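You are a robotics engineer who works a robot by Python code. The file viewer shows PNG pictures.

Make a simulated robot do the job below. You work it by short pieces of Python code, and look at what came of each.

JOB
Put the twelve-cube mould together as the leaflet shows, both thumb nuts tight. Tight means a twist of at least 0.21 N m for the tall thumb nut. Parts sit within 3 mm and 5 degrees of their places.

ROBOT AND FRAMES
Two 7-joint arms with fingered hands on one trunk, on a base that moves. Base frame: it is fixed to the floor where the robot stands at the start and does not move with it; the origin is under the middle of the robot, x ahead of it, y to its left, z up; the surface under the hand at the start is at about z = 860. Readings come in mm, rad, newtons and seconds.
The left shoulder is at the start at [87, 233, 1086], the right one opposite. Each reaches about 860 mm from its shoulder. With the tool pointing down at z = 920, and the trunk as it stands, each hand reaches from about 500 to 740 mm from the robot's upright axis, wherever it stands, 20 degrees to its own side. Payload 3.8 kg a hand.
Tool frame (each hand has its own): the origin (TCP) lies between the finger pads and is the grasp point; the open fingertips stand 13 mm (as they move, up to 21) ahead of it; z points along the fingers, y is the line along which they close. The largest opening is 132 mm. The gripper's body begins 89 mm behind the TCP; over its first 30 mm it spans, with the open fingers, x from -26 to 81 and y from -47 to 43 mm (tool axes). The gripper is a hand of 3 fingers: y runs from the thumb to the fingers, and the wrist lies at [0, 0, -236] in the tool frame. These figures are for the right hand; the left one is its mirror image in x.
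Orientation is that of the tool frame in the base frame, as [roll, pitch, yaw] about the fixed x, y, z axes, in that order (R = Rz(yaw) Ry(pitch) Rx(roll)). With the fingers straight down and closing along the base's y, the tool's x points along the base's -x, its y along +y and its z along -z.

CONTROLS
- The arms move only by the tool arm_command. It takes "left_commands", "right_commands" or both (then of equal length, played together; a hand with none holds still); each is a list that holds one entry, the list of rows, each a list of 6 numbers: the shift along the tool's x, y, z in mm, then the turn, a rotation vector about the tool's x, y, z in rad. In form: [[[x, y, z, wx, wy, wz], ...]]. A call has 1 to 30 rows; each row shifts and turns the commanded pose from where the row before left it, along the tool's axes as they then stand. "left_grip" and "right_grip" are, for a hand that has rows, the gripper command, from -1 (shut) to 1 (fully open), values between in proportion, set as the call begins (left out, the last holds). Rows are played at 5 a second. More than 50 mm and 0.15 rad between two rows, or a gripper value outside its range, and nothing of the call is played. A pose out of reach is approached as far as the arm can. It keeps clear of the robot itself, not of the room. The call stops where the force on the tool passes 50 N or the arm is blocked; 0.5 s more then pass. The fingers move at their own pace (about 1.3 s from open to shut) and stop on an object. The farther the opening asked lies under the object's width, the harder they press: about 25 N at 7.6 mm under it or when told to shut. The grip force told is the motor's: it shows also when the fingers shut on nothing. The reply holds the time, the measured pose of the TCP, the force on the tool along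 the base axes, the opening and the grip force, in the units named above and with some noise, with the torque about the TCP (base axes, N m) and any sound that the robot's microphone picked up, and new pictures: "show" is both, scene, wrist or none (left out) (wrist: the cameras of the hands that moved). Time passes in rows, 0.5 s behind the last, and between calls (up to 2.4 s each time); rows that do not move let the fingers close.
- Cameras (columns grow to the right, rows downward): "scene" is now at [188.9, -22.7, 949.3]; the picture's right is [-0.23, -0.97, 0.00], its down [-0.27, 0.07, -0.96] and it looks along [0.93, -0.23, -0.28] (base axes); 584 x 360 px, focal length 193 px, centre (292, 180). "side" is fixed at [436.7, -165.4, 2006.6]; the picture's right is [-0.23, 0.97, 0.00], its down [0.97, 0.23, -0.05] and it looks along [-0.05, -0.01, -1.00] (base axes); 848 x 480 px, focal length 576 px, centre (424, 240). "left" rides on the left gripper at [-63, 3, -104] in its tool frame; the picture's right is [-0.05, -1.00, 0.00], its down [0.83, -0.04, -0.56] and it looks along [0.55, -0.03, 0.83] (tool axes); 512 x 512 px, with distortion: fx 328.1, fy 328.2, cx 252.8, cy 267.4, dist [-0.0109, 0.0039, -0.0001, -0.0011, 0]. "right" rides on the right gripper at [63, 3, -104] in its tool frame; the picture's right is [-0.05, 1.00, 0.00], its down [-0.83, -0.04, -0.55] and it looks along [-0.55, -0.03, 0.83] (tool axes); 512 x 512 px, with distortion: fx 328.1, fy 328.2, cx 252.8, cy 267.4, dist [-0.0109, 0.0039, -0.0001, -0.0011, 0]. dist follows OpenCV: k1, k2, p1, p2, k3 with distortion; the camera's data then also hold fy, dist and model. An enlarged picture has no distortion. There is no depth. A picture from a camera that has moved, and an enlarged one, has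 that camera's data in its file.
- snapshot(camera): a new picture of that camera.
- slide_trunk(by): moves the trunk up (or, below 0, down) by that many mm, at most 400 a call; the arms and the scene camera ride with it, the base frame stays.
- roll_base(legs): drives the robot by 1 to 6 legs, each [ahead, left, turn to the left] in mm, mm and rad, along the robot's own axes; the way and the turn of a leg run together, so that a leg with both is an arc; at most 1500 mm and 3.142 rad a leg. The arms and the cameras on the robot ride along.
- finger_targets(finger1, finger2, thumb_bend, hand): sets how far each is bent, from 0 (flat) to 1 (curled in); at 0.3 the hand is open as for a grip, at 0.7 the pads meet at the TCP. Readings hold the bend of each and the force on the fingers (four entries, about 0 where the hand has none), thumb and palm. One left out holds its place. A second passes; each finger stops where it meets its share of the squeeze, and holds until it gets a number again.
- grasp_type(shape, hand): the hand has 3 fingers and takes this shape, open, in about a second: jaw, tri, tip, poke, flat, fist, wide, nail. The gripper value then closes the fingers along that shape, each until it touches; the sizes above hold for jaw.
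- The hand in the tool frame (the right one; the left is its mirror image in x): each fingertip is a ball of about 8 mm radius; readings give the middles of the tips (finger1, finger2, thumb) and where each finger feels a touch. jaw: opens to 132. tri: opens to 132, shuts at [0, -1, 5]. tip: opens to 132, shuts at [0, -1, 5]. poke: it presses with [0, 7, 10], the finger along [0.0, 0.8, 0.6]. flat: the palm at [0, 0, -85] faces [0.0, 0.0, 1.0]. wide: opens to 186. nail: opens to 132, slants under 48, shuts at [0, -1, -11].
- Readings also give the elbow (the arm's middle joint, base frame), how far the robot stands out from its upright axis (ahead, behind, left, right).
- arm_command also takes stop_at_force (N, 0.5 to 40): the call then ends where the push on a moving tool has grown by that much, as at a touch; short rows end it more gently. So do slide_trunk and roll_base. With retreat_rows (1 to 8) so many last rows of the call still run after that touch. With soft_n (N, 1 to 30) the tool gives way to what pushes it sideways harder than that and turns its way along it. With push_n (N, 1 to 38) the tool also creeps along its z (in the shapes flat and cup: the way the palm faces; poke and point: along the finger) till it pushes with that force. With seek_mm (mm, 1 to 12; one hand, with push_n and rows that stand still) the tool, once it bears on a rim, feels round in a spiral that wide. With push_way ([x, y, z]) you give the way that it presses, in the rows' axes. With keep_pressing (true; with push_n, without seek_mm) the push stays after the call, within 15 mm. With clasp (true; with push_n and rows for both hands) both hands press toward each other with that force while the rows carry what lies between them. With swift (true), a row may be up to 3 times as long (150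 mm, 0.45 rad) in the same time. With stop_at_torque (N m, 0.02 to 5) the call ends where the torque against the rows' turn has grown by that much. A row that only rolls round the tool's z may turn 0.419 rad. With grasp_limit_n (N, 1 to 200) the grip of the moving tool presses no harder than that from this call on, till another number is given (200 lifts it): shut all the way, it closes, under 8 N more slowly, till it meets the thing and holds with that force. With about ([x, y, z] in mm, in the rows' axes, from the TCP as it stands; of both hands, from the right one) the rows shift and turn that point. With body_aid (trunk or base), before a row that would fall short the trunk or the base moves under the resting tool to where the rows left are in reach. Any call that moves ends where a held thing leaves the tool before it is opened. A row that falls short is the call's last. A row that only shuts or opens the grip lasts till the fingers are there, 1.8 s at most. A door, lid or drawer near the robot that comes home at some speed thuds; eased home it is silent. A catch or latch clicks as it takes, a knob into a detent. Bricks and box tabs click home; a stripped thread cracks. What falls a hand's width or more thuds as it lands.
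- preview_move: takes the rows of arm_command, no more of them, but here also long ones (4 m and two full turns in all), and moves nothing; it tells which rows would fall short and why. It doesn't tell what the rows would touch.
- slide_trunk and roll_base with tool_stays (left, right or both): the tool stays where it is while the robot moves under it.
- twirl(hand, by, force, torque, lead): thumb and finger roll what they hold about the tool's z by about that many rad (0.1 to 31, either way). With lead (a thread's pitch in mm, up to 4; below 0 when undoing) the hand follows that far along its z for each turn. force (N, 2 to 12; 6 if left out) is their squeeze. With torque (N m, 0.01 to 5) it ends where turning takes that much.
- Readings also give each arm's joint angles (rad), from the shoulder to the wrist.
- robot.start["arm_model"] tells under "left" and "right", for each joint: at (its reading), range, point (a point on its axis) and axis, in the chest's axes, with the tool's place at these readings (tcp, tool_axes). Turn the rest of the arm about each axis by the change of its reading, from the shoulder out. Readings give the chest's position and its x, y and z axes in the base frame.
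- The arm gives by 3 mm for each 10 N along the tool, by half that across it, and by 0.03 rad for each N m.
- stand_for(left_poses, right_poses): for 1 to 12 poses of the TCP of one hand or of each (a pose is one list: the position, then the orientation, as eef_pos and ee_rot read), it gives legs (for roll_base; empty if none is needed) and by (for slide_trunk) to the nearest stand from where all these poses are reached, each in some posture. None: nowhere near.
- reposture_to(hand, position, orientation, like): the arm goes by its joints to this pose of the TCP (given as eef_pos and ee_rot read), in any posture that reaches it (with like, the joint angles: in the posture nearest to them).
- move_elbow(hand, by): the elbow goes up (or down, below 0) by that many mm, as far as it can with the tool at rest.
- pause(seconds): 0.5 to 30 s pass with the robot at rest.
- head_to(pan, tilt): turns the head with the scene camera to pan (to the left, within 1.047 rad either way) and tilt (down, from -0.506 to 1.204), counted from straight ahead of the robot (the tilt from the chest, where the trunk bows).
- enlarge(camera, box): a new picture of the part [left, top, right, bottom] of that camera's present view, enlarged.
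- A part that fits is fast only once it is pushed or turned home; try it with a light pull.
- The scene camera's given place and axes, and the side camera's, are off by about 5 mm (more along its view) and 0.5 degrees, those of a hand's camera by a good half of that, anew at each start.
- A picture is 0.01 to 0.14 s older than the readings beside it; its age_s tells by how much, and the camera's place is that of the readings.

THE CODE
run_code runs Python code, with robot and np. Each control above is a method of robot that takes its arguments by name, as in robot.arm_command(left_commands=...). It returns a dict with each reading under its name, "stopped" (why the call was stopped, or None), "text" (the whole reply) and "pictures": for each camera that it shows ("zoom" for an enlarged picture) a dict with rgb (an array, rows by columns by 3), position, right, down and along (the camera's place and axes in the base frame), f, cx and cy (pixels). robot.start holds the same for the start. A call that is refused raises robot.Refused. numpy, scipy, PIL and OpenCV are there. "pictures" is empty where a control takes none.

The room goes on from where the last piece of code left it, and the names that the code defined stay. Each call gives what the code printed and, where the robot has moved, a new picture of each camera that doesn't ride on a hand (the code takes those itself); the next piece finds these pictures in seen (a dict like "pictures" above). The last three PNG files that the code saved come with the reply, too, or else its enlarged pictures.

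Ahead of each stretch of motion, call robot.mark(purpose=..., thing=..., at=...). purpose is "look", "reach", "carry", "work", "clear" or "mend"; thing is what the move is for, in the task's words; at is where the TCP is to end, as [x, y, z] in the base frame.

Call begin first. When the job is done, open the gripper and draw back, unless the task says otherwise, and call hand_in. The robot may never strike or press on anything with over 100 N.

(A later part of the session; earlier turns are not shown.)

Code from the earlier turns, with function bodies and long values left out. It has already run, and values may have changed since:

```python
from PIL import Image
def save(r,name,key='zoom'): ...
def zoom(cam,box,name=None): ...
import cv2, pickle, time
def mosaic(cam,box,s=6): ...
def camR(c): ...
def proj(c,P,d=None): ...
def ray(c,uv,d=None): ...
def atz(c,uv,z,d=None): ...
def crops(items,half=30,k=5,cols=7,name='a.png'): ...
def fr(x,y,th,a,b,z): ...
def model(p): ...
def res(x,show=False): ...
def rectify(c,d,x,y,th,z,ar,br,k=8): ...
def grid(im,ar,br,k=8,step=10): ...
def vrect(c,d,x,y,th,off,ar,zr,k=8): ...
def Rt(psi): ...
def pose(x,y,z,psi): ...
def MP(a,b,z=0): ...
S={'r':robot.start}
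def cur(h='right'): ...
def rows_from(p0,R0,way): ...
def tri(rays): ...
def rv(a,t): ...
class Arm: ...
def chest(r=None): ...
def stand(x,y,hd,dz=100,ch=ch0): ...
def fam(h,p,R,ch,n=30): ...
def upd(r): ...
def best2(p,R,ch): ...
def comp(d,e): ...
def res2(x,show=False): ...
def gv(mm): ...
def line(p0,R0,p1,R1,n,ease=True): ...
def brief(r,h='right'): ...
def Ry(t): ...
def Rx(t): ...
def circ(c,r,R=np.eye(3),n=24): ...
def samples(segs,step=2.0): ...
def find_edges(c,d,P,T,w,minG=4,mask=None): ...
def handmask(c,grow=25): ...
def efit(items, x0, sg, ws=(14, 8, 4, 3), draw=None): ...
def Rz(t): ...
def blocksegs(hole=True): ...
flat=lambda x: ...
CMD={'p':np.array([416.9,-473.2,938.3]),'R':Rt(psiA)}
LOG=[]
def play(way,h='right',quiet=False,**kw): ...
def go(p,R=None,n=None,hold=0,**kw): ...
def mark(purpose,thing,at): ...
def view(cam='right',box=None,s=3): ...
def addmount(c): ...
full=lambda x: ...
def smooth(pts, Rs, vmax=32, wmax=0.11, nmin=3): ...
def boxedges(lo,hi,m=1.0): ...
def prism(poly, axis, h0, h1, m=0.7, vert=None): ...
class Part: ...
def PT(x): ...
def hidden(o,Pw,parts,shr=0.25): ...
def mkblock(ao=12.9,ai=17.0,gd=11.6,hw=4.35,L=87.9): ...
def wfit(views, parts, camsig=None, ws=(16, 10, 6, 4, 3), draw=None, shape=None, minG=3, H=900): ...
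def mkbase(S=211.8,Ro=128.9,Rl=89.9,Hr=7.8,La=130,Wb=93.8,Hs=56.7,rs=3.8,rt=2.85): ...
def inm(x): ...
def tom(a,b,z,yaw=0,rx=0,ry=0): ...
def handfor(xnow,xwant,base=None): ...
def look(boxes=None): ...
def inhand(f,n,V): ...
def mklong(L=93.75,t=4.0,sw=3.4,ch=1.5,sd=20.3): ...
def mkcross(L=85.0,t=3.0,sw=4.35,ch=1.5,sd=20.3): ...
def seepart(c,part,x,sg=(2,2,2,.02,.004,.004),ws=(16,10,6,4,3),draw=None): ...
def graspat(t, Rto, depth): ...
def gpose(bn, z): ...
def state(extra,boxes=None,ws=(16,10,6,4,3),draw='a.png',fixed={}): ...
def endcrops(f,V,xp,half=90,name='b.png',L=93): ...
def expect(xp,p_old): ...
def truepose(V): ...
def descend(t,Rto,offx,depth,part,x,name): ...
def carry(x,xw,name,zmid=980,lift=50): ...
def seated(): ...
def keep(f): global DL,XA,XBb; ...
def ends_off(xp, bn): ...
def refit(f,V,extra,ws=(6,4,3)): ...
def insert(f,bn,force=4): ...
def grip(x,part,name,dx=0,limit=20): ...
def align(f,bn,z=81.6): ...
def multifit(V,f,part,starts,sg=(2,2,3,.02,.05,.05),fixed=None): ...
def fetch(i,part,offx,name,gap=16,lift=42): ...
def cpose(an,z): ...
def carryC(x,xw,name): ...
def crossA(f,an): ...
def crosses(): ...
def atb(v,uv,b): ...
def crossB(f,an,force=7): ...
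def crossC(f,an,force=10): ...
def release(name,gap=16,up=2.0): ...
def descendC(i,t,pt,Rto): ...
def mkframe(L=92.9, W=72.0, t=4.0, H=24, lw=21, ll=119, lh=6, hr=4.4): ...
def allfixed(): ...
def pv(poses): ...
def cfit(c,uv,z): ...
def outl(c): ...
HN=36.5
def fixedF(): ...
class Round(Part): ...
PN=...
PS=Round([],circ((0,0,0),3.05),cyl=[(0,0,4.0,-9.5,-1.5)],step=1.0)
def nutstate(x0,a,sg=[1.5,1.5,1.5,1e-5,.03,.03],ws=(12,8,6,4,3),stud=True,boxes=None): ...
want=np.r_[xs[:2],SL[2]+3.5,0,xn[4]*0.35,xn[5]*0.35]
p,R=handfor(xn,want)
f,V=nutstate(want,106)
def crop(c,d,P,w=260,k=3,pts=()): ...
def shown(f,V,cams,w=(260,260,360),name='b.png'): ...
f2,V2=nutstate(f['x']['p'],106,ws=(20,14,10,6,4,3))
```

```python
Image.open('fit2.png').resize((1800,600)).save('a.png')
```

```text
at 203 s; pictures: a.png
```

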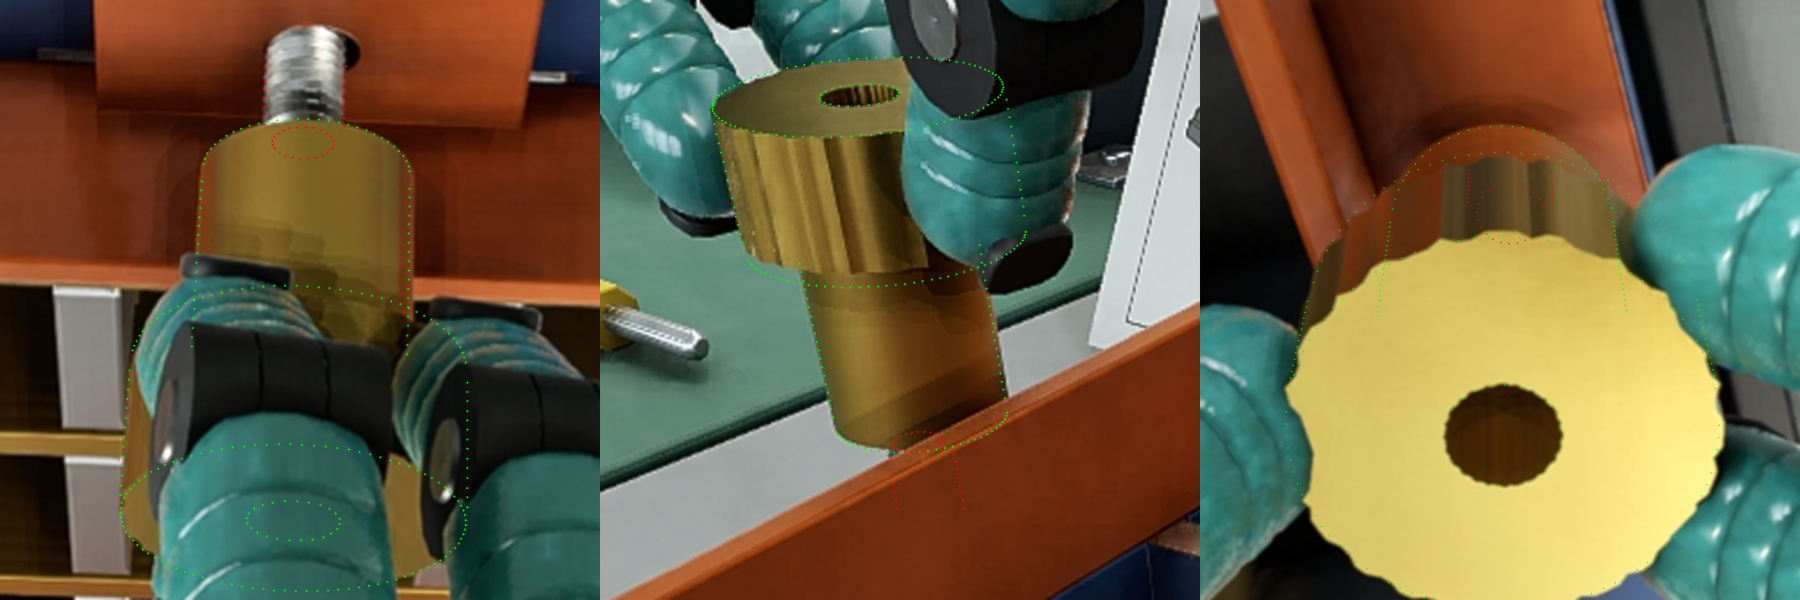

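```python
PN=Round([((-11.1,-11.1,22.3),(11.1,11.1,HN)),((-14.4,-6,22.3),(14.4,6,HN)),((-6,-14.4,22.3),(6,14.4,HN)),((-7.1,-7.1,0),(7.1,7.1,22.3))],circ((0,0,HN),15.68,n=48)+circ((0,0,HN),4.3),cyl=[(0,0,10.16,1,21),(0,0,15.8,23,35.5)],step=1.0); PN.rings=[(10.16,0),(15.68,22.3)]
f=f2; xn=f['x']['p']; sL=tom(106.0,0.45,56.7)[:3]
d=np.r_[sL[:2]-xn[:2],0]; print(d)
p0=CMD['p'].copy(); R0=CMD['R']
mark('carry','thumb nut',p0+d+[0,0,-4])
r=play([(p0+d+[0,0,-1],R0),(p0+d+[0,0,-2],R0)]+[(p0+d+[0,0,-2],R0)]*5,push_n=4)
f,V=nutstate(np.r_[sL[:2],sL[2]-0.5,0,0,0],106,ws=(20,14,10,6,4,3),stud=False)
def shown(f,V,cams,w=(260,260,360),name='b.png'):
    out=[]
    for cam,ww in zip(cams,w):
        c=V[cam]; d=f['d'][cam]; o=ray(c,(0,0),d)[0]; L=[]
        for n,part,col in (('p',PN,(0,255,0)),('s',PS,(255,0,0))):
            if n in f['x']:
                t,R=PT(f['x'][n]); P,_=part.pts((o-t)@R); L.append((P@R.T+t,col))
        out.append(cv2.resize(crop(c,d,f['x']['p'][:3]+[0,0,14],ww,3,L),(620,620),interpolation=cv2.INTER_AREA))
    Image.fromarray(np.hstack(out)).save(name)
shown(f,V,['left','scene','right'])
```

```text
[-0.2488  0.798   0.    ]
t 204.7 stop: None | pos [375.2, 76.7, 959.0] rot [3.139, -0.006, 2.836] F [-0.1, -0.3, 3.4] T [0.0, 0.0, -0.02] gap 24.0 gf 19.9
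   q [1.777, 0.093, -1.227, 1.096, -1.606, 1.595, -2.855] elb [340.1, -221.5, 1190.8] tips [[11.4, 16.8, 4.9], [-12.5, 16.8, 5.9], [0.3, -21.7, 4.0]] ff [9.4, 10.2, 0.1, 0.1, 18.7, 0.0]
   > left_mean force: [0.12, 0.13, -0.13]
   > right_mean force: [-0.34, -0.37, -0.17]
   > right_touch: [[8.8, 13.3, 5.3], [-9.4, 11.8, 5.4], [1.0, -15.0, 3.7]]
   > right joints allow a turn about the tool's z of: [5.934, 0.0]
   err [0. 0. 0.] [0. 0. 0.]
F [-0.2241  0.1389 39.8976  3.1385  0.0003 -0.0002] 
p [105.9831   1.0413  50.47    -1.4939   0.0015   0.0012] [0.1051 0.1286 0.0929 0.     0.0037 0.0026]
{'right:p': (86, 132), 'left:p': (66, 104), 'scene:p': (79, 86)}
in tool [ 0.21 -0.83 33.38] [ 0.0023  0.0018 -1.    ] tool [373.41  75.99 960.55] tool z [-0.0028  0.0039 -1.    ]
at 205 s; pictures: scene, side, b.png
```

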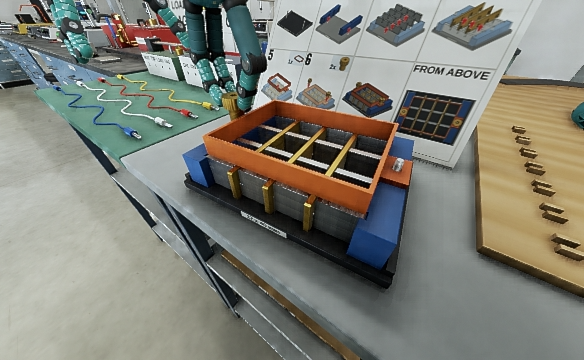

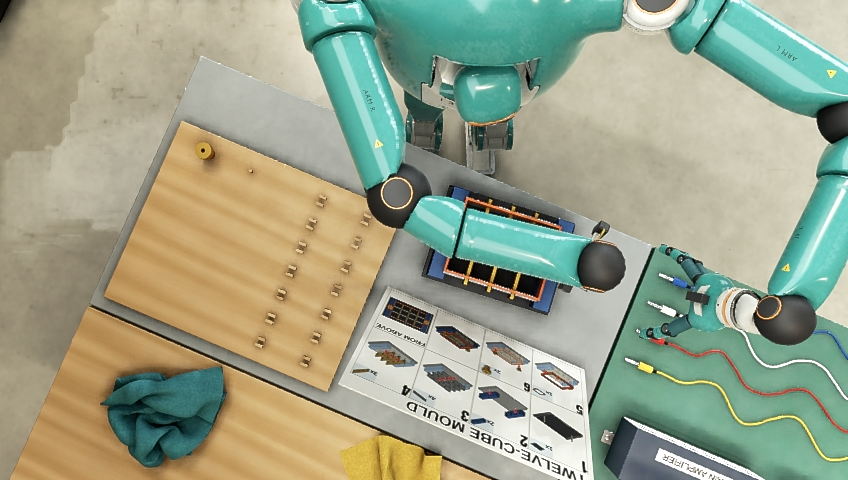

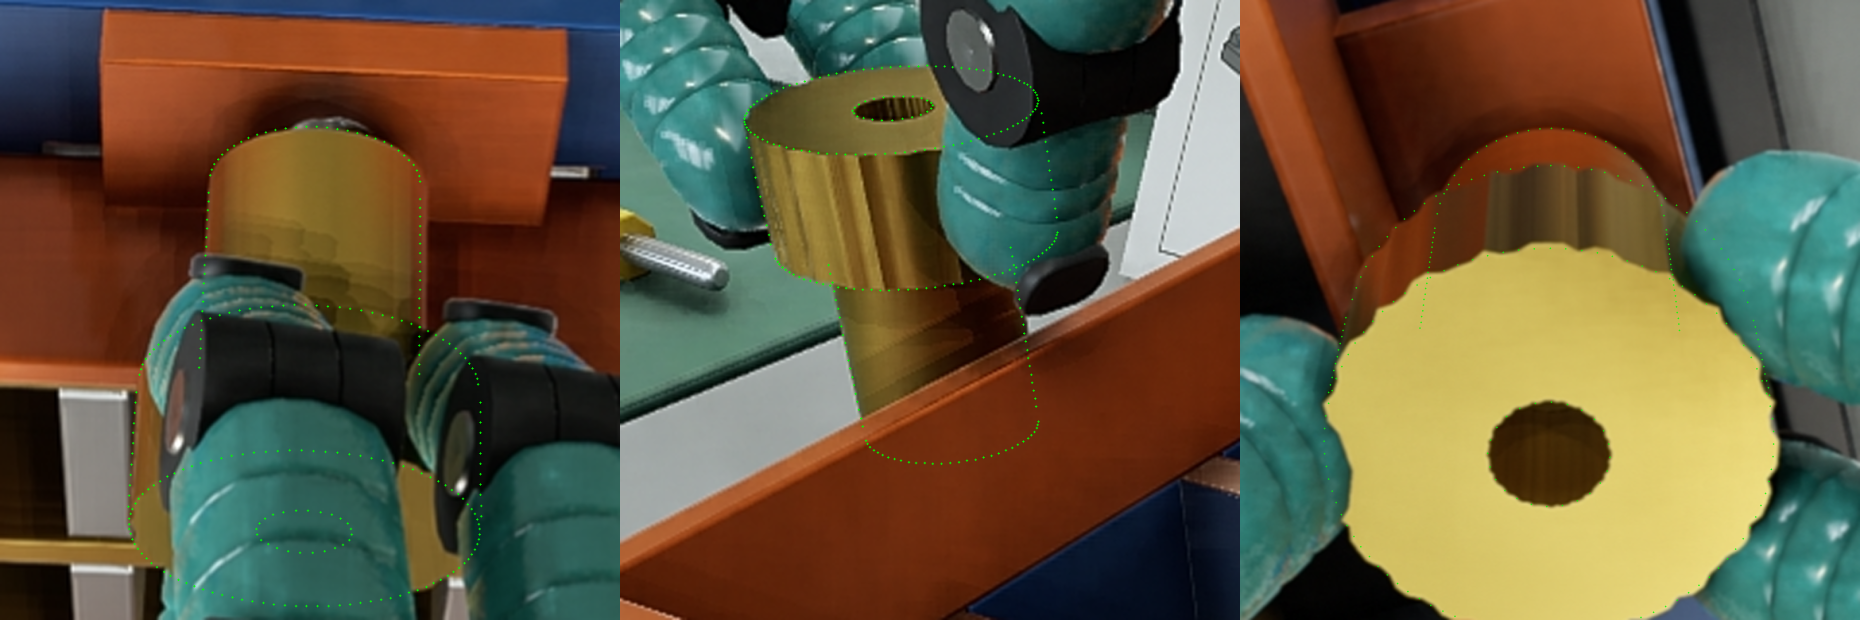

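```python
mark('work','thumb nut',CMD['p']+[0,0,-1.1])
def roll(angs,dz=0.0,**kw):
    rows=[[0,0,dz*a/(2*np.pi),0,0,float(a)] for a in angs]
    r=upd(robot.arm_command(right_commands=[rows],**kw)); LOG.append(r); CMD['p'],CMD['R']=cur(); brief(r); return r
r=roll([0.2,0.35]+[0.41]*12+[0.2],push_n=4,stop_at_torque=0.2)
f,V=nutstate(np.r_[f['x']['p'][:3]-[0,0,0.8],0,0,0],106,ws=(20,14,10,6,4,3),stud=False)
shown(f,V,['left','scene','right'])
```

```text
t 208.8 stop: None | pos [374.2, 76.2, 958.6] rot [3.132, -0.008, -2.836] F [-0.7, 0.3, -0.1] T [-0.04, 0.02, 0.0] gap 24.3 gf 19.7
   q [1.782, 0.094, -1.236, 1.096, -1.593, 1.588, 2.817] elb [340.2, -223.3, 1192.3] tips [[11.4, 16.8, 4.9], [-12.5, 16.8, 5.9], [-0.1, -22.2, 2.9]] ff [10.3, 10.0, 0.0, 0.0, 18.3, 0.1]
   > right_touch: [[9.6, 13.1, 5.2], [-9.6, 11.3, 4.7], [1.8, -16.7, 3.9]]
   > right joints allow a turn about the tool's z of: [0.175, -5.76]
F [-0.2152  0.1845 39.9304  3.1384 -0.0006 -0.0004] 
p [105.7764   0.9427  49.2843  -1.4939  -0.0007   0.0064] [0.099  0.0957 0.0793 0.     0.003  0.0026]
{'right:p': (100, 136), 'left:p': (84, 104), 'scene:p': (114, 118)}
in tool [ 0.13 -0.92 33.64] [-0.001   0.0072 -1.    ] tool [373.05  75.88 959.62] tool z [-0.0076  0.0065 -1.    ]
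at 209 s; pictures: scene, side, b.png
```

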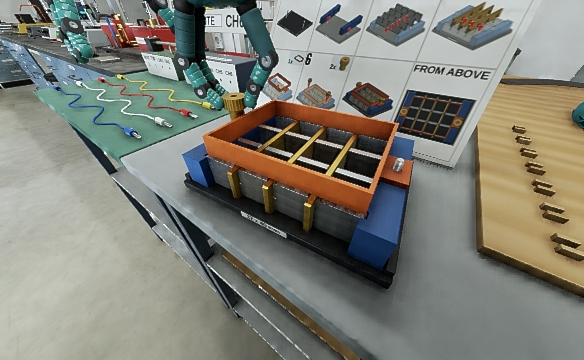

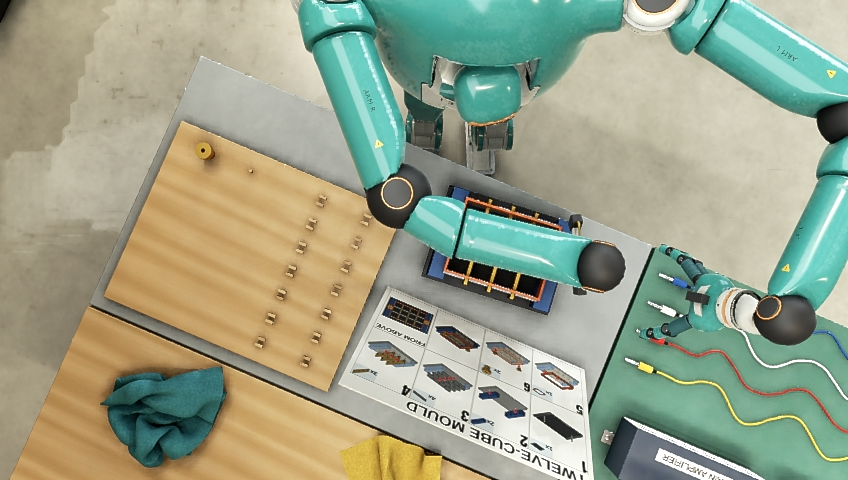

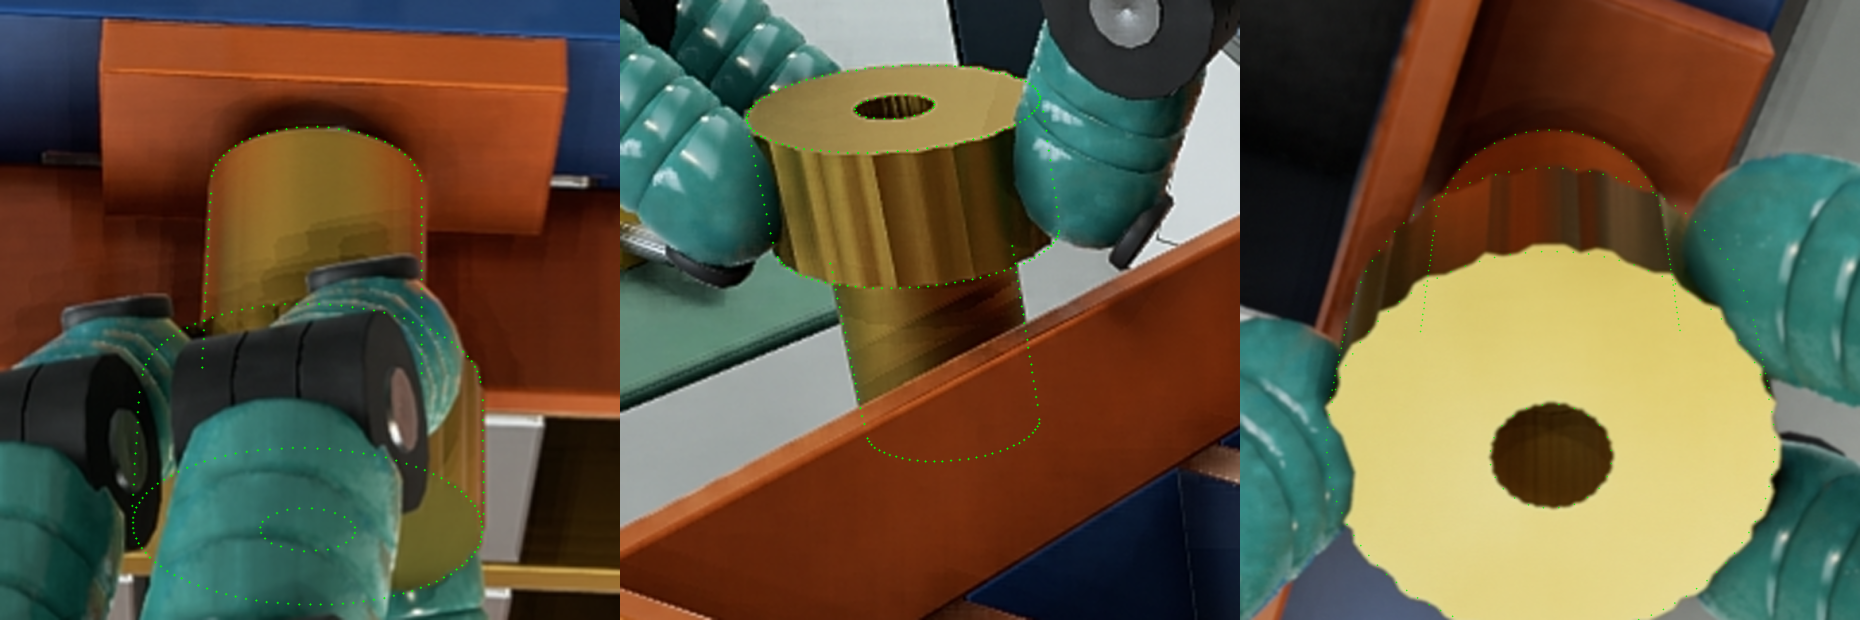

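```python
def prof(a,top=0.41):
    n=int(np.ceil((abs(a)-0.4)/top)); m=(abs(a)-0.4)/n
    return list(np.sign(a)*np.array([0.2]+[m]*n+[0.2]))
def q7(): return S['r']['right_joint angles'][6]
def back(dz=0.0,to=-2.88,d=(0,0)):
    rows=[[d[0],d[1],dz,0,0,0]]+[[0,0,0,0,0,a] for a in prof(to-q7())]
    r=upd(robot.arm_command(right_commands=[rows],right_grip=gv(40))); LOG.append(r); CMD['p'],CMD['R']=cur(); brief(r); return r
def fwd(angs,lim=20,tq=0.15):
    rows=[[0]*6]+[[0,0,0,0,0,float(a)] for a in angs]
    r=upd(robot.arm_command(right_commands=[rows],right_grip=-1,grasp_limit_n=lim,stop_at_torque=tq)); LOG.append(r); CMD['p'],CMD['R']=cur(); brief(r); return r
mark('work','thumb nut',CMD['p'])
r=back(0.0)
if r['stopped'] is None:
    r=fwd(prof(2.96-q7()))
f,V=nutstate(np.r_[f['x']['p'][:3]-[0,0,1.1],0,0,0],106,ws=(20,14,10,6,4,3),stud=False)
shown(f,V,['left','scene','right'])
```

```text
t 213.3 stop: None | pos [374.3, 76.2, 958.6] rot [3.141, -0.007, 2.87] F [0.8, -0.2, 0.4] T [0.02, 0.01, 0.01] gap 40.4 gf 0.0
   q [1.794, 0.098, -1.26, 1.096, -1.573, 1.573, -2.885] elb [344.5, -223.1, 1194.8] tips [[12.3, 27.5, 4.5], [-12.1, 27.5, 5.0], [-0.6, -29.2, 4.8]] ff [0.0, 0.0, 0.1, 0.1, 0.0, 0.0]
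   > right joints allow a turn about the tool's z of: [5.76, 0.0]
t 217.7 stop: None | pos [374.4, 75.6, 958.0] rot [3.138, -0.008, -2.976] F [-0.6, 0.3, -0.7] T [0.01, 0.0, 0.07] gap 24.0 gf 14.3
   q [1.791, 0.094, -1.257, 1.093, -1.576, 1.576, 2.96] elb [342.3, -221.5, 1190.3] tips [[12.1, 18.1, 4.8], [-11.9, 17.2, 4.4], [0.0, -21.9, 4.1]] ff [8.2, 6.7, 0.0, 0.0, 13.6, 0.1]
   > right_touch: [[8.4, 13.1, 4.5], [-9.1, 12.5, 4.7], [1.4, -16.1, 3.8]]
   > right joints allow a turn about the tool's z of: [0.0, -5.934]
F [-0.2205  0.1749 39.9096  3.1384 -0.0003 -0.0002] 
p [105.8068   1.0182  48.178   -1.4939   0.0006   0.003 ] [0.0969 0.1114 0.0824 0.     0.0034 0.0026]
{'right:p': (92, 138), 'left:p': (61, 82), 'scene:p': (108, 108)}
in tool [-0.04 -0.79 32.97] [ 0.0033  0.0023 -1.    ] tool [372.93  75.91 957.84] tool z [-0.0067  0.0023 -1.    ]
at 218 s; pictures: scene, side, b.png
```

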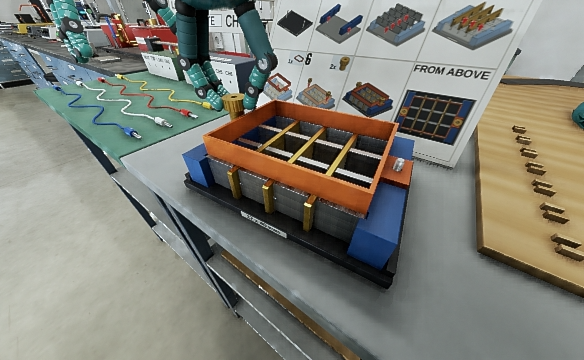

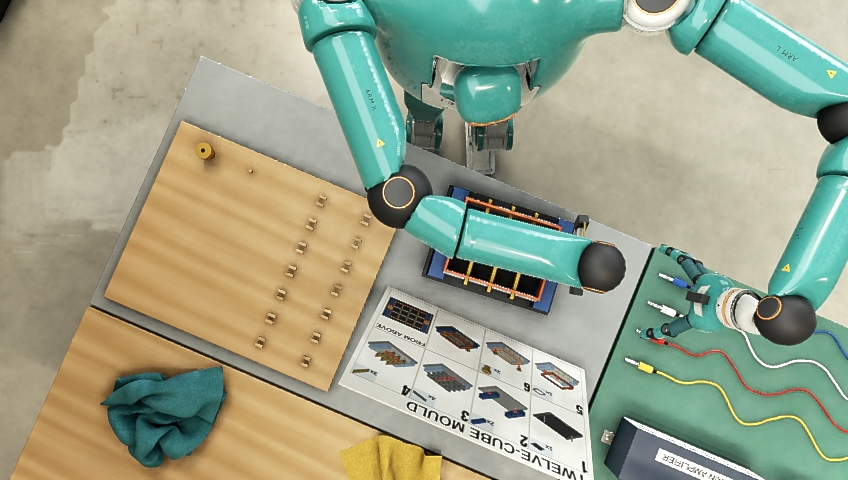

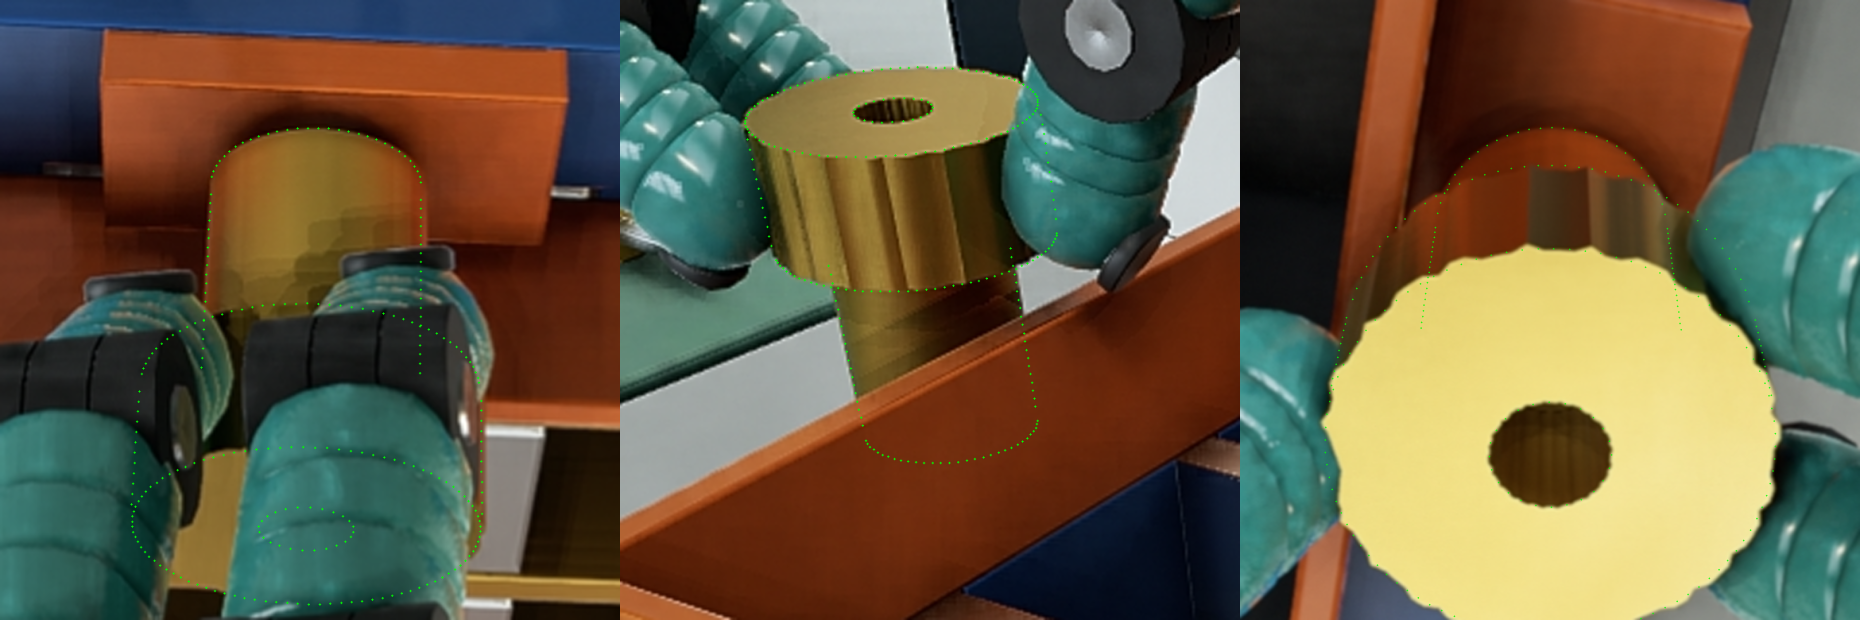

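```python
r=back(-0.3)
if r['stopped'] is None:
    r=fwd(prof(2.96-q7()),tq=0.2)
f,V=nutstate(np.r_[f['x']['p'][:3]-[0,0,1.1],0,0,0],106,ws=(20,14,10,6,4,3),stud=False)
shown(f,V,['left','scene','right'])
```

```text
t 222.5 stop: None | pos [374.1, 76.2, 958.3] rot [3.137, -0.011, 2.862] F [0.8, 0.1, 0.0] T [0.02, 0.04, 0.02] gap 39.0 gf 0.0
   q [1.803, 0.103, -1.276, 1.1, -1.555, 1.559, -2.878] elb [342.9, -221.8, 1196.1] tips [[11.4, 28.2, 5.1], [-12.2, 28.1, 4.3], [0.1, -28.6, 4.0]] ff [0.1, 0.1, 0.0, 0.1, 0.0, 0.1]
   > right joints allow a turn about the tool's z of: [5.76, 0.0]
t 227.0 stop: None | pos [375.4, 76.9, 958.6] rot [3.133, -0.009, -2.981] F [-0.5, 0.0, 0.0] T [0.05, -0.01, 0.03] gap 22.8 gf 19.8
   q [1.782, 0.096, -1.241, 1.101, -1.593, 1.587, 2.967] elb [344.1, -224.9, 1190.2] tips [[11.9, 17.6, 4.6], [-11.5, 17.4, 4.6], [-0.5, -21.8, 3.9]] ff [10.0, 9.4, 0.1, 0.1, 18.3, 0.0]
   > right_touch: [[8.6, 13.1, 4.7], [-9.8, 13.0, 4.8], [0.8, -16.4, 4.5]]
   > right joints allow a turn about the tool's z of: [0.0, -5.934]
F [-0.1983  0.1791 39.9302  3.1382 -0.0003 -0.0004] 
p [105.7697   0.9607  47.0163  -1.4939  -0.0013   0.0008] [0.0977 0.1017 0.0839 0.     0.0031 0.0027]
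{'right:p': (106, 135), 'left:p': (62, 86), 'scene:p': (101, 102)}
in tool [-0.2  -0.56 33.95] [ 0.0053  0.0076 -1.    ] tool [372.88  75.51 957.67] tool z [-0.0073  0.0054 -1.    ]
at 227 s; pictures: scene, side, b.png
```

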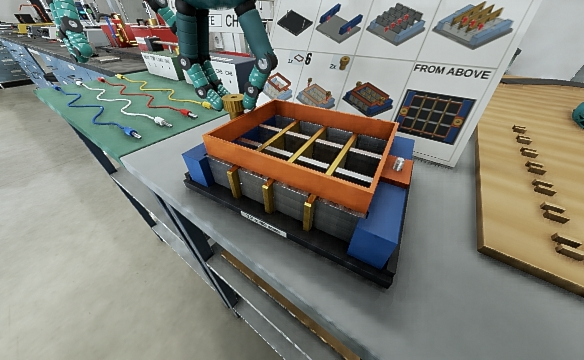

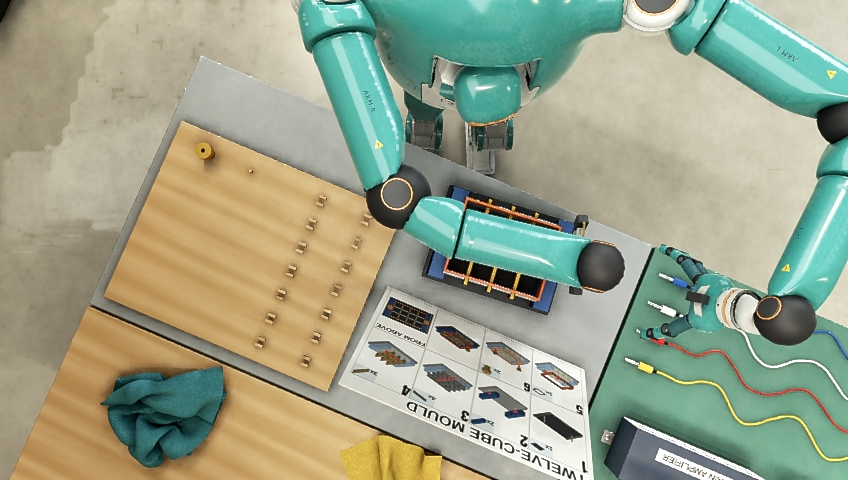

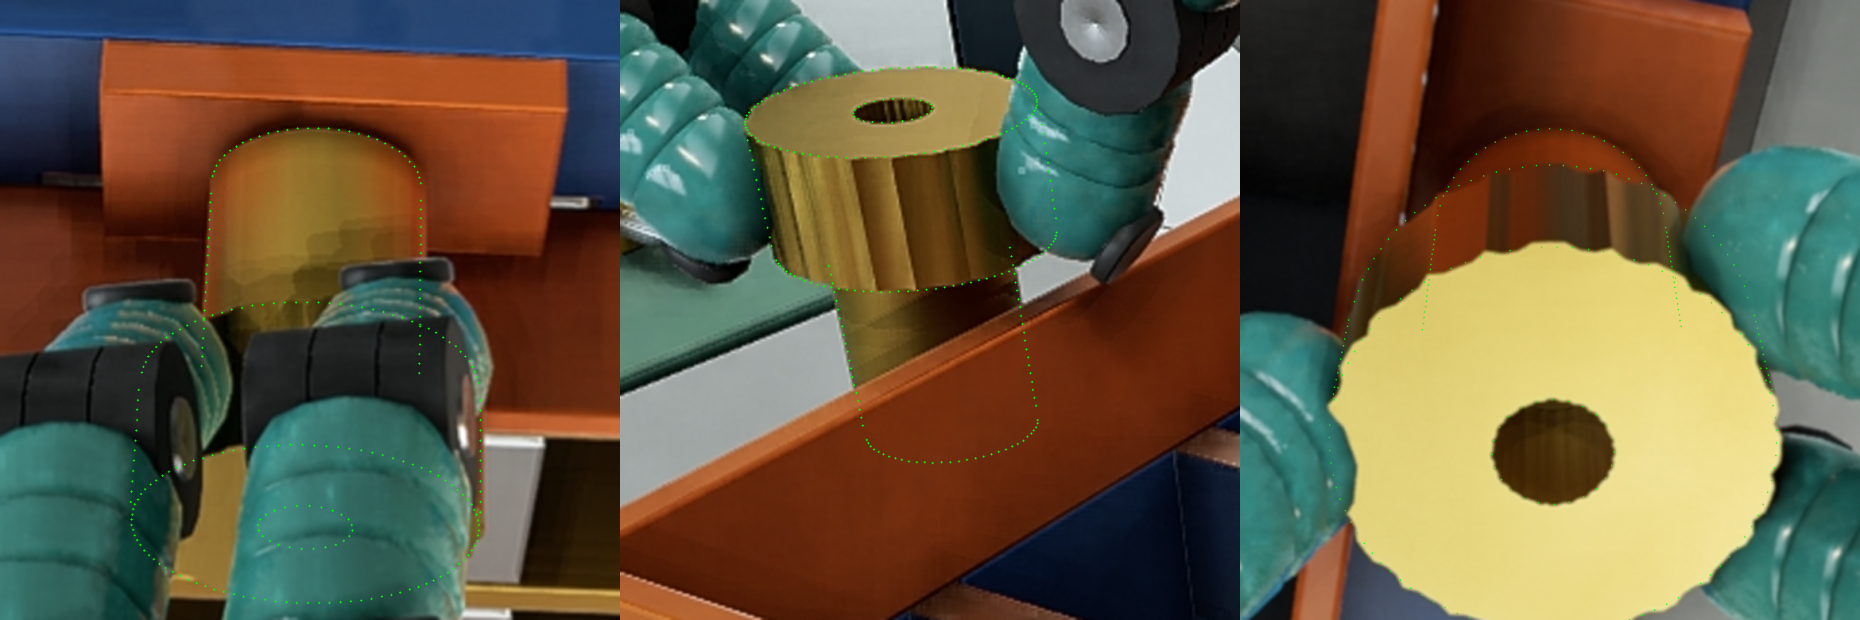

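```python
r=back(0.0)
if r['stopped'] is None:
    tot=2.97-q7(); a=[0.2]+[0.41]*8+[0.3,0.2]; n=15; a+=[(tot-sum(a))/n]*n
    r=fwd(a,tq=0.14)
f,V=nutstate(np.r_[f['x']['p'][:3]-[0,0,1.0],0,0,0],106,ws=(20,14,10,6,4,3),stud=False)
shown(f,V,['left','scene','right'])
```

```text
t 231.7 stop: None | pos [374.4, 75.6, 959.2] rot [-3.14, -0.012, 2.874] F [0.2, 0.5, 0.3] T [-0.04, -0.02, 0.0] gap 39.2 gf 0.0
   q [1.808, 0.101, -1.276, 1.093, -1.548, 1.564, -2.894] elb [342.4, -220.7, 1197.8] tips [[11.9, 27.7, 5.9], [-11.7, 27.9, 6.8], [-0.3, -29.9, 3.6]] ff [0.1, 0.0, 0.0, 0.1, 0.1, 0.0]
   > right joints allow a turn about the tool's z of: [5.76, 0.0]
t 238.3 stop: None | pos [375.3, 75.5, 957.9] rot [3.133, -0.009, -2.995] F [-2.0, -2.5, 0.1] T [-0.02, 0.03, 0.05] gap 21.7 gf 19.6
   q [1.777, 0.094, -1.239, 1.098, -1.595, 1.585, 2.978] elb [342.2, -223.2, 1187.4] tips [[12.7, 17.2, 6.0], [-12.4, 17.3, 4.7], [0.0, -20.9, 4.2]] ff [11.5, 8.6, 0.0, 0.0, 20.2, 0.1]
   > right_touch: [[9.0, 12.9, 6.0], [-8.9, 12.7, 4.7], [0.4, -15.1, 4.2]]
   > right joints allow a turn about the tool's z of: [0.0, -5.934]
F [-0.2347  0.1745 39.9192  3.1383 -0.0001 -0.0003] 
p [105.7784   0.8058  45.8468  -1.4939  -0.0012  -0.0021] [0.1056 0.1132 0.0884 0.     0.0034 0.0028]
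{'right:p': (89, 132), 'left:p': (46, 72), 'scene:p': (98, 102)}
in tool [-0.13 -0.48 35.29] [ 0.0088  0.009  -0.9999] tool [373.16  75.4  957.83] tool z [-0.0079  0.0064 -0.9999]
at 238 s; pictures: scene, side, b.png
```

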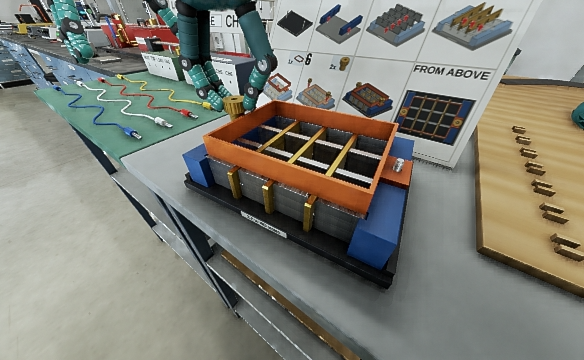

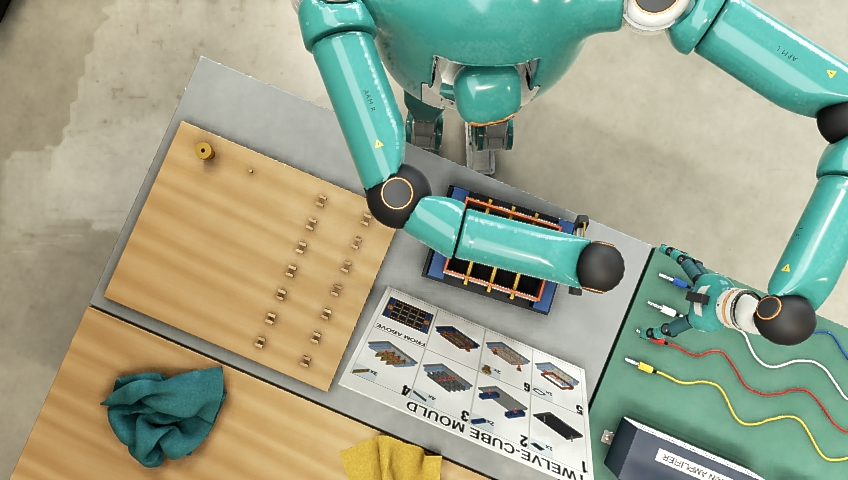

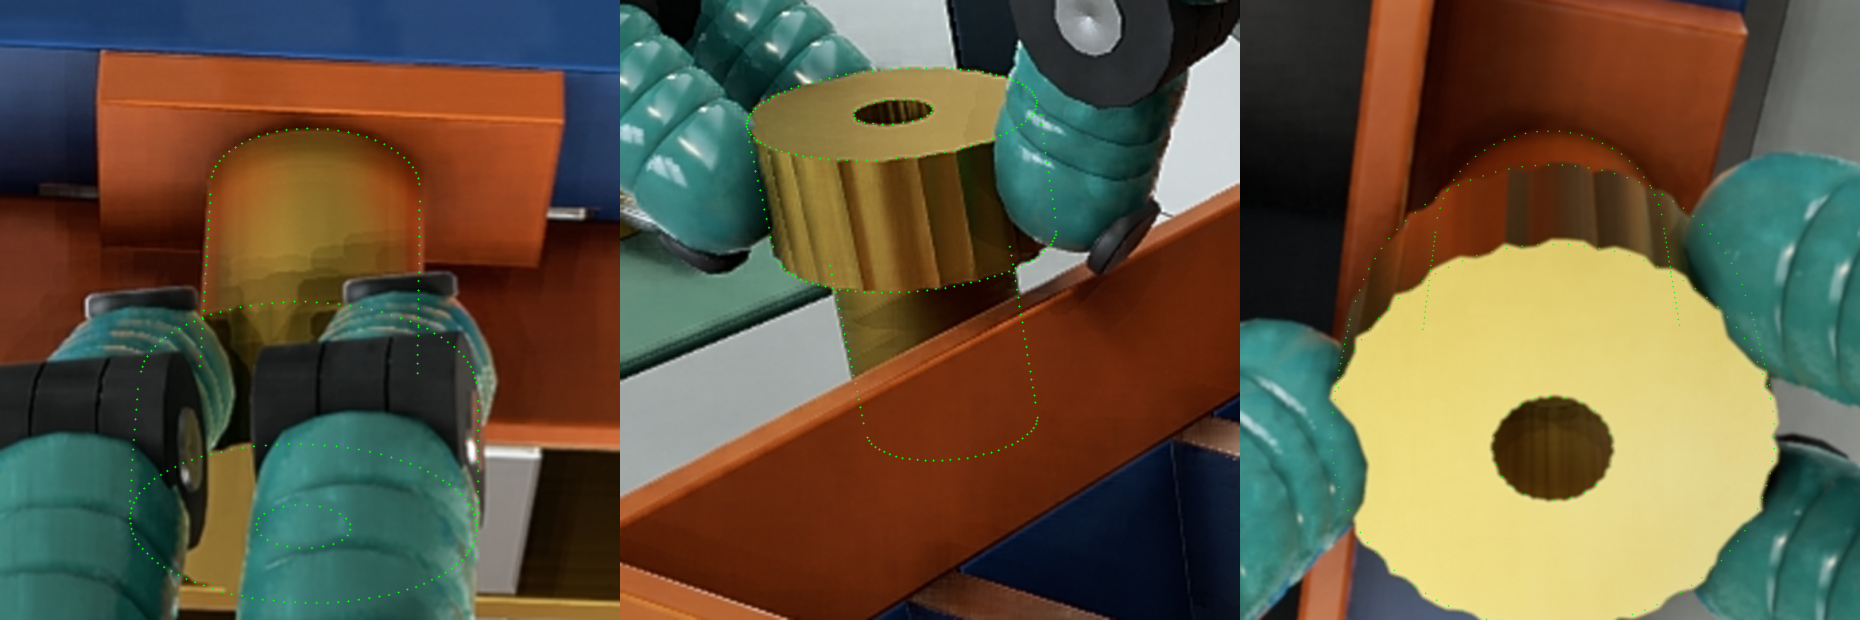

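```python
r=back(0.6,to=-0.3)
if r['stopped'] is None:
    r=fwd([0,0]+[0.06]*27,lim=24,tq=0.30)
print(r['text'][-900:])
f,V=nutstate(np.r_[f['x']['p'][:3]-[0,0,0.1],0,0,0],106,ws=(20,14,10,6,4,3),stud=False)
shown(f,V,['left','scene','right'])
```

```text
t 241.7 stop: None | pos [374.9, 75.4, 956.7] rot [-3.135, 0.009, 0.283] F [0.3, 0.3, -0.7] T [0.01, 0.01, -0.01] gap 39.2 gf 0.0
   q [1.798, 0.096, -1.271, 1.087, -1.56, 1.567, -0.307] elb [340.2, -222.0, 1193.9] tips [[11.4, 27.8, 4.3], [-11.5, 27.7, 5.2], [0.4, -29.2, 4.1]] ff [0.0, 0.1, 0.0, 0.0, 0.0, 0.1]
   > right joints allow a turn about the tool's z of: [3.316, -2.618]
t 248.9 stop: None | pos [375.5, 75.2, 956.5] rot [3.138, 0.009, -1.341] F [0.9, -2.7, 0.3] T [-0.01, 0.01, 0.02] gap 22.6 gf 24.5
   q [1.784, 0.099, -1.253, 1.1, -1.585, 1.573, 1.323] elb [341.5, -223.3, 1193.2] tips [[11.6, 17.5, 5.1], [-12.3, 19.3, 6.2], [0.0, -19.3, 4.4]] ff [12.7, 10.6, 0.0, 0.0, 22.8, 0.0]
   > right_touch: [[9.1, 14.0, 5.1], [-9.0, 15.6, 5.3], [0.0, -14.1, 4.1]]
   > right joints allow a turn about the tool's z of: [1.571, -4.189]

right_eef_pos: [375.5, 75.2, 956.5]
right_ee_rot: [3.138, 0.009, -1.341]
right_ft_force: [0.9, -2.7, 0.3]
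right_torque: [-0.01, 0.01, 0.02]
right_finger_gap: 22.6
right_gripper_force: 24.5
right_shape: tip
right_bend: [0.64, 0.63, 0.63]
right_finger forces: [12.7, 10.6, 0.0, 0.0, 22.8, 0.0]
right_fingertips: [[11.6, 17.5, 5.1], [-12.3, 19.3, 6.2], [0.0, -19.3, 4.4]]
right_touch: [[9.1, 14.0, 5.1], [-9.0, 15.6, 5.3], [0.0, -14.1, 4.1]]
right_joint angles: [1.784, 0.099, -1.253, 1.1, -1.585, 1.573, 1.323]
right_elbow: [341.5, -223.3, 1193.2]
right joints allow a turn about the tool's z of: [1.571, -4.189]
trunk travel left (down, up): [-474.0, 8.0]
robot x, y, heading: [-9.3, -166.4, 0.199]
stands out: [554.0, 280.0, 571.0, 315.0]
chest position: [-22.5, -168.5, 1177.2]
chest axes: [[0.9681, 0.195, -0.1572], [-0.1974, 0.9803, 0.0004], [0.1542, 0.0307, 0.9876]]
head pan, tilt: [0.248, 0.7]
F [-0.1749  0.1248 39.8947  3.1391  0.0001  0.0003] 
p [106.1635   0.8497  45.5229  -1.4939   0.0047   0.0042] [0.1708 0.1592 0.0775 0.     0.0041 0.0047]
{'right:p': (80, 108), 'left:p': (102, 123), 'scene:p': (54, 76)}
in tool [-1.    0.82 35.57] [-0.0064  0.0027 -1.    ] tool [374.39  74.4  957.76] tool z [-0.0083  0.0103 -0.9999]
at 249 s; pictures: scene, side, b.png
```

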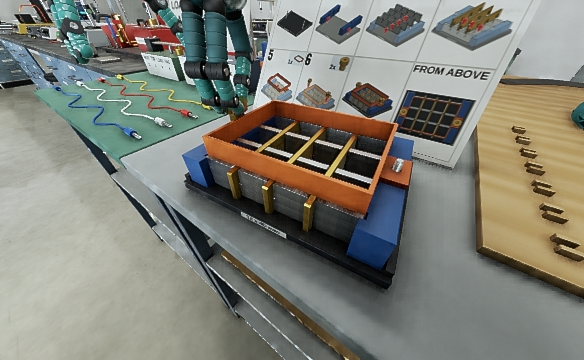

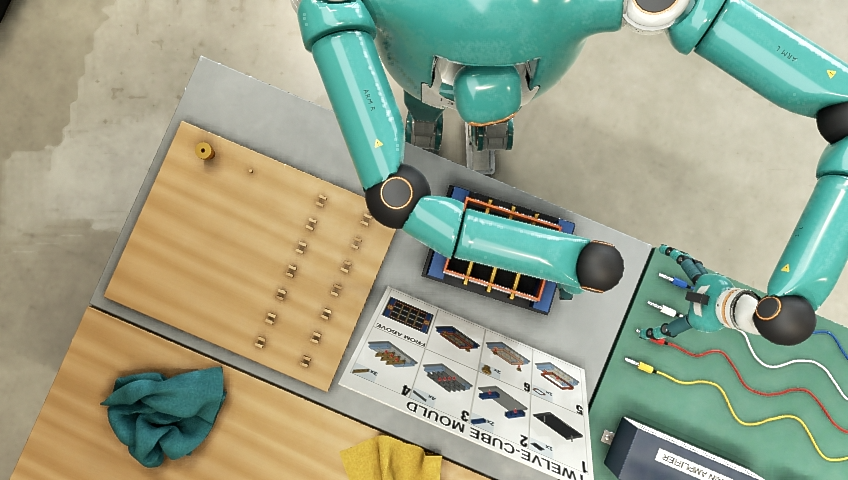

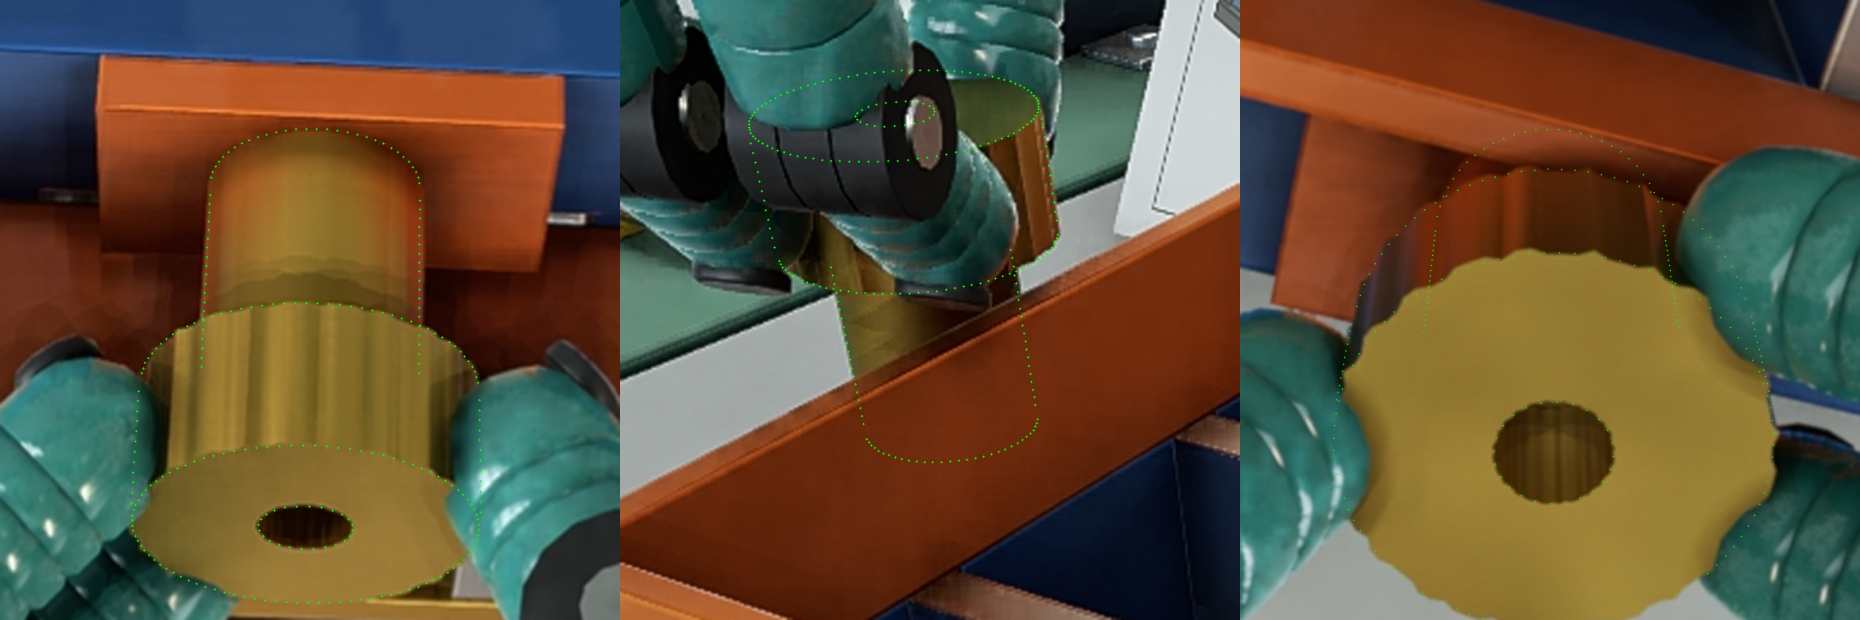

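```python
r=roll([(2.97-q7())/24]*24,stop_at_torque=0.30)
f,V=nutstate(np.r_[f['x']['p'][:3]-[0,0,0.2],0,0,0],106,ws=(20,14,10,6,4,3),stud=False)
shown(f,V,['left','scene','right'])
```

```text
t 253.6 stop: stopped in row 18 (right hand): the torque grew by the amount asked; the commanded pose is now the measured one | pos [373.9, 74.4, 957.0] rot [3.14, -0.008, -2.47] F [-0.1, -1.9, 0.9] T [-0.02, -0.01, 0.21] gap 22.3 gf 23.9
   q [1.789, 0.098, -1.262, 1.1, -1.576, 1.576, 2.457] elb [345.2, -224.3, 1194.8] tips [[11.6, 17.5, 5.1], [-12.3, 19.3, 6.2], [0.0, -19.3, 4.4]] ff [13.7, 11.5, 0.0, 0.0, 23.2, 0.0]
   > right_touch: [[8.9, 13.0, 5.4], [-9.2, 13.6, 4.5], [0.2, -14.1, 3.6]]
   > right joints allow a turn about the tool's z of: [0.524, -5.411]
   > stopped in row 18 (right hand): the torque grew by the amount asked; the commanded pose is now the measured one
F [-0.1831  0.1207 39.8992  3.1388 -0.0001  0.    ] 
p [105.9483   0.4649  45.2791  -1.4939  -0.0006  -0.0065] [0.1505 0.1775 0.0787 0.     0.0048 0.0041]
{'right:p': (76, 102), 'left:p': (81, 93), 'scene:p': (106, 111)}
in tool [-1.73  0.61 35.36] [ 0.009   0.006  -0.9999] tool [372.61  73.82 957.34] tool z [-0.0043 -0.0015 -1.    ]
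at 254 s; pictures: scene, side, b.png
```

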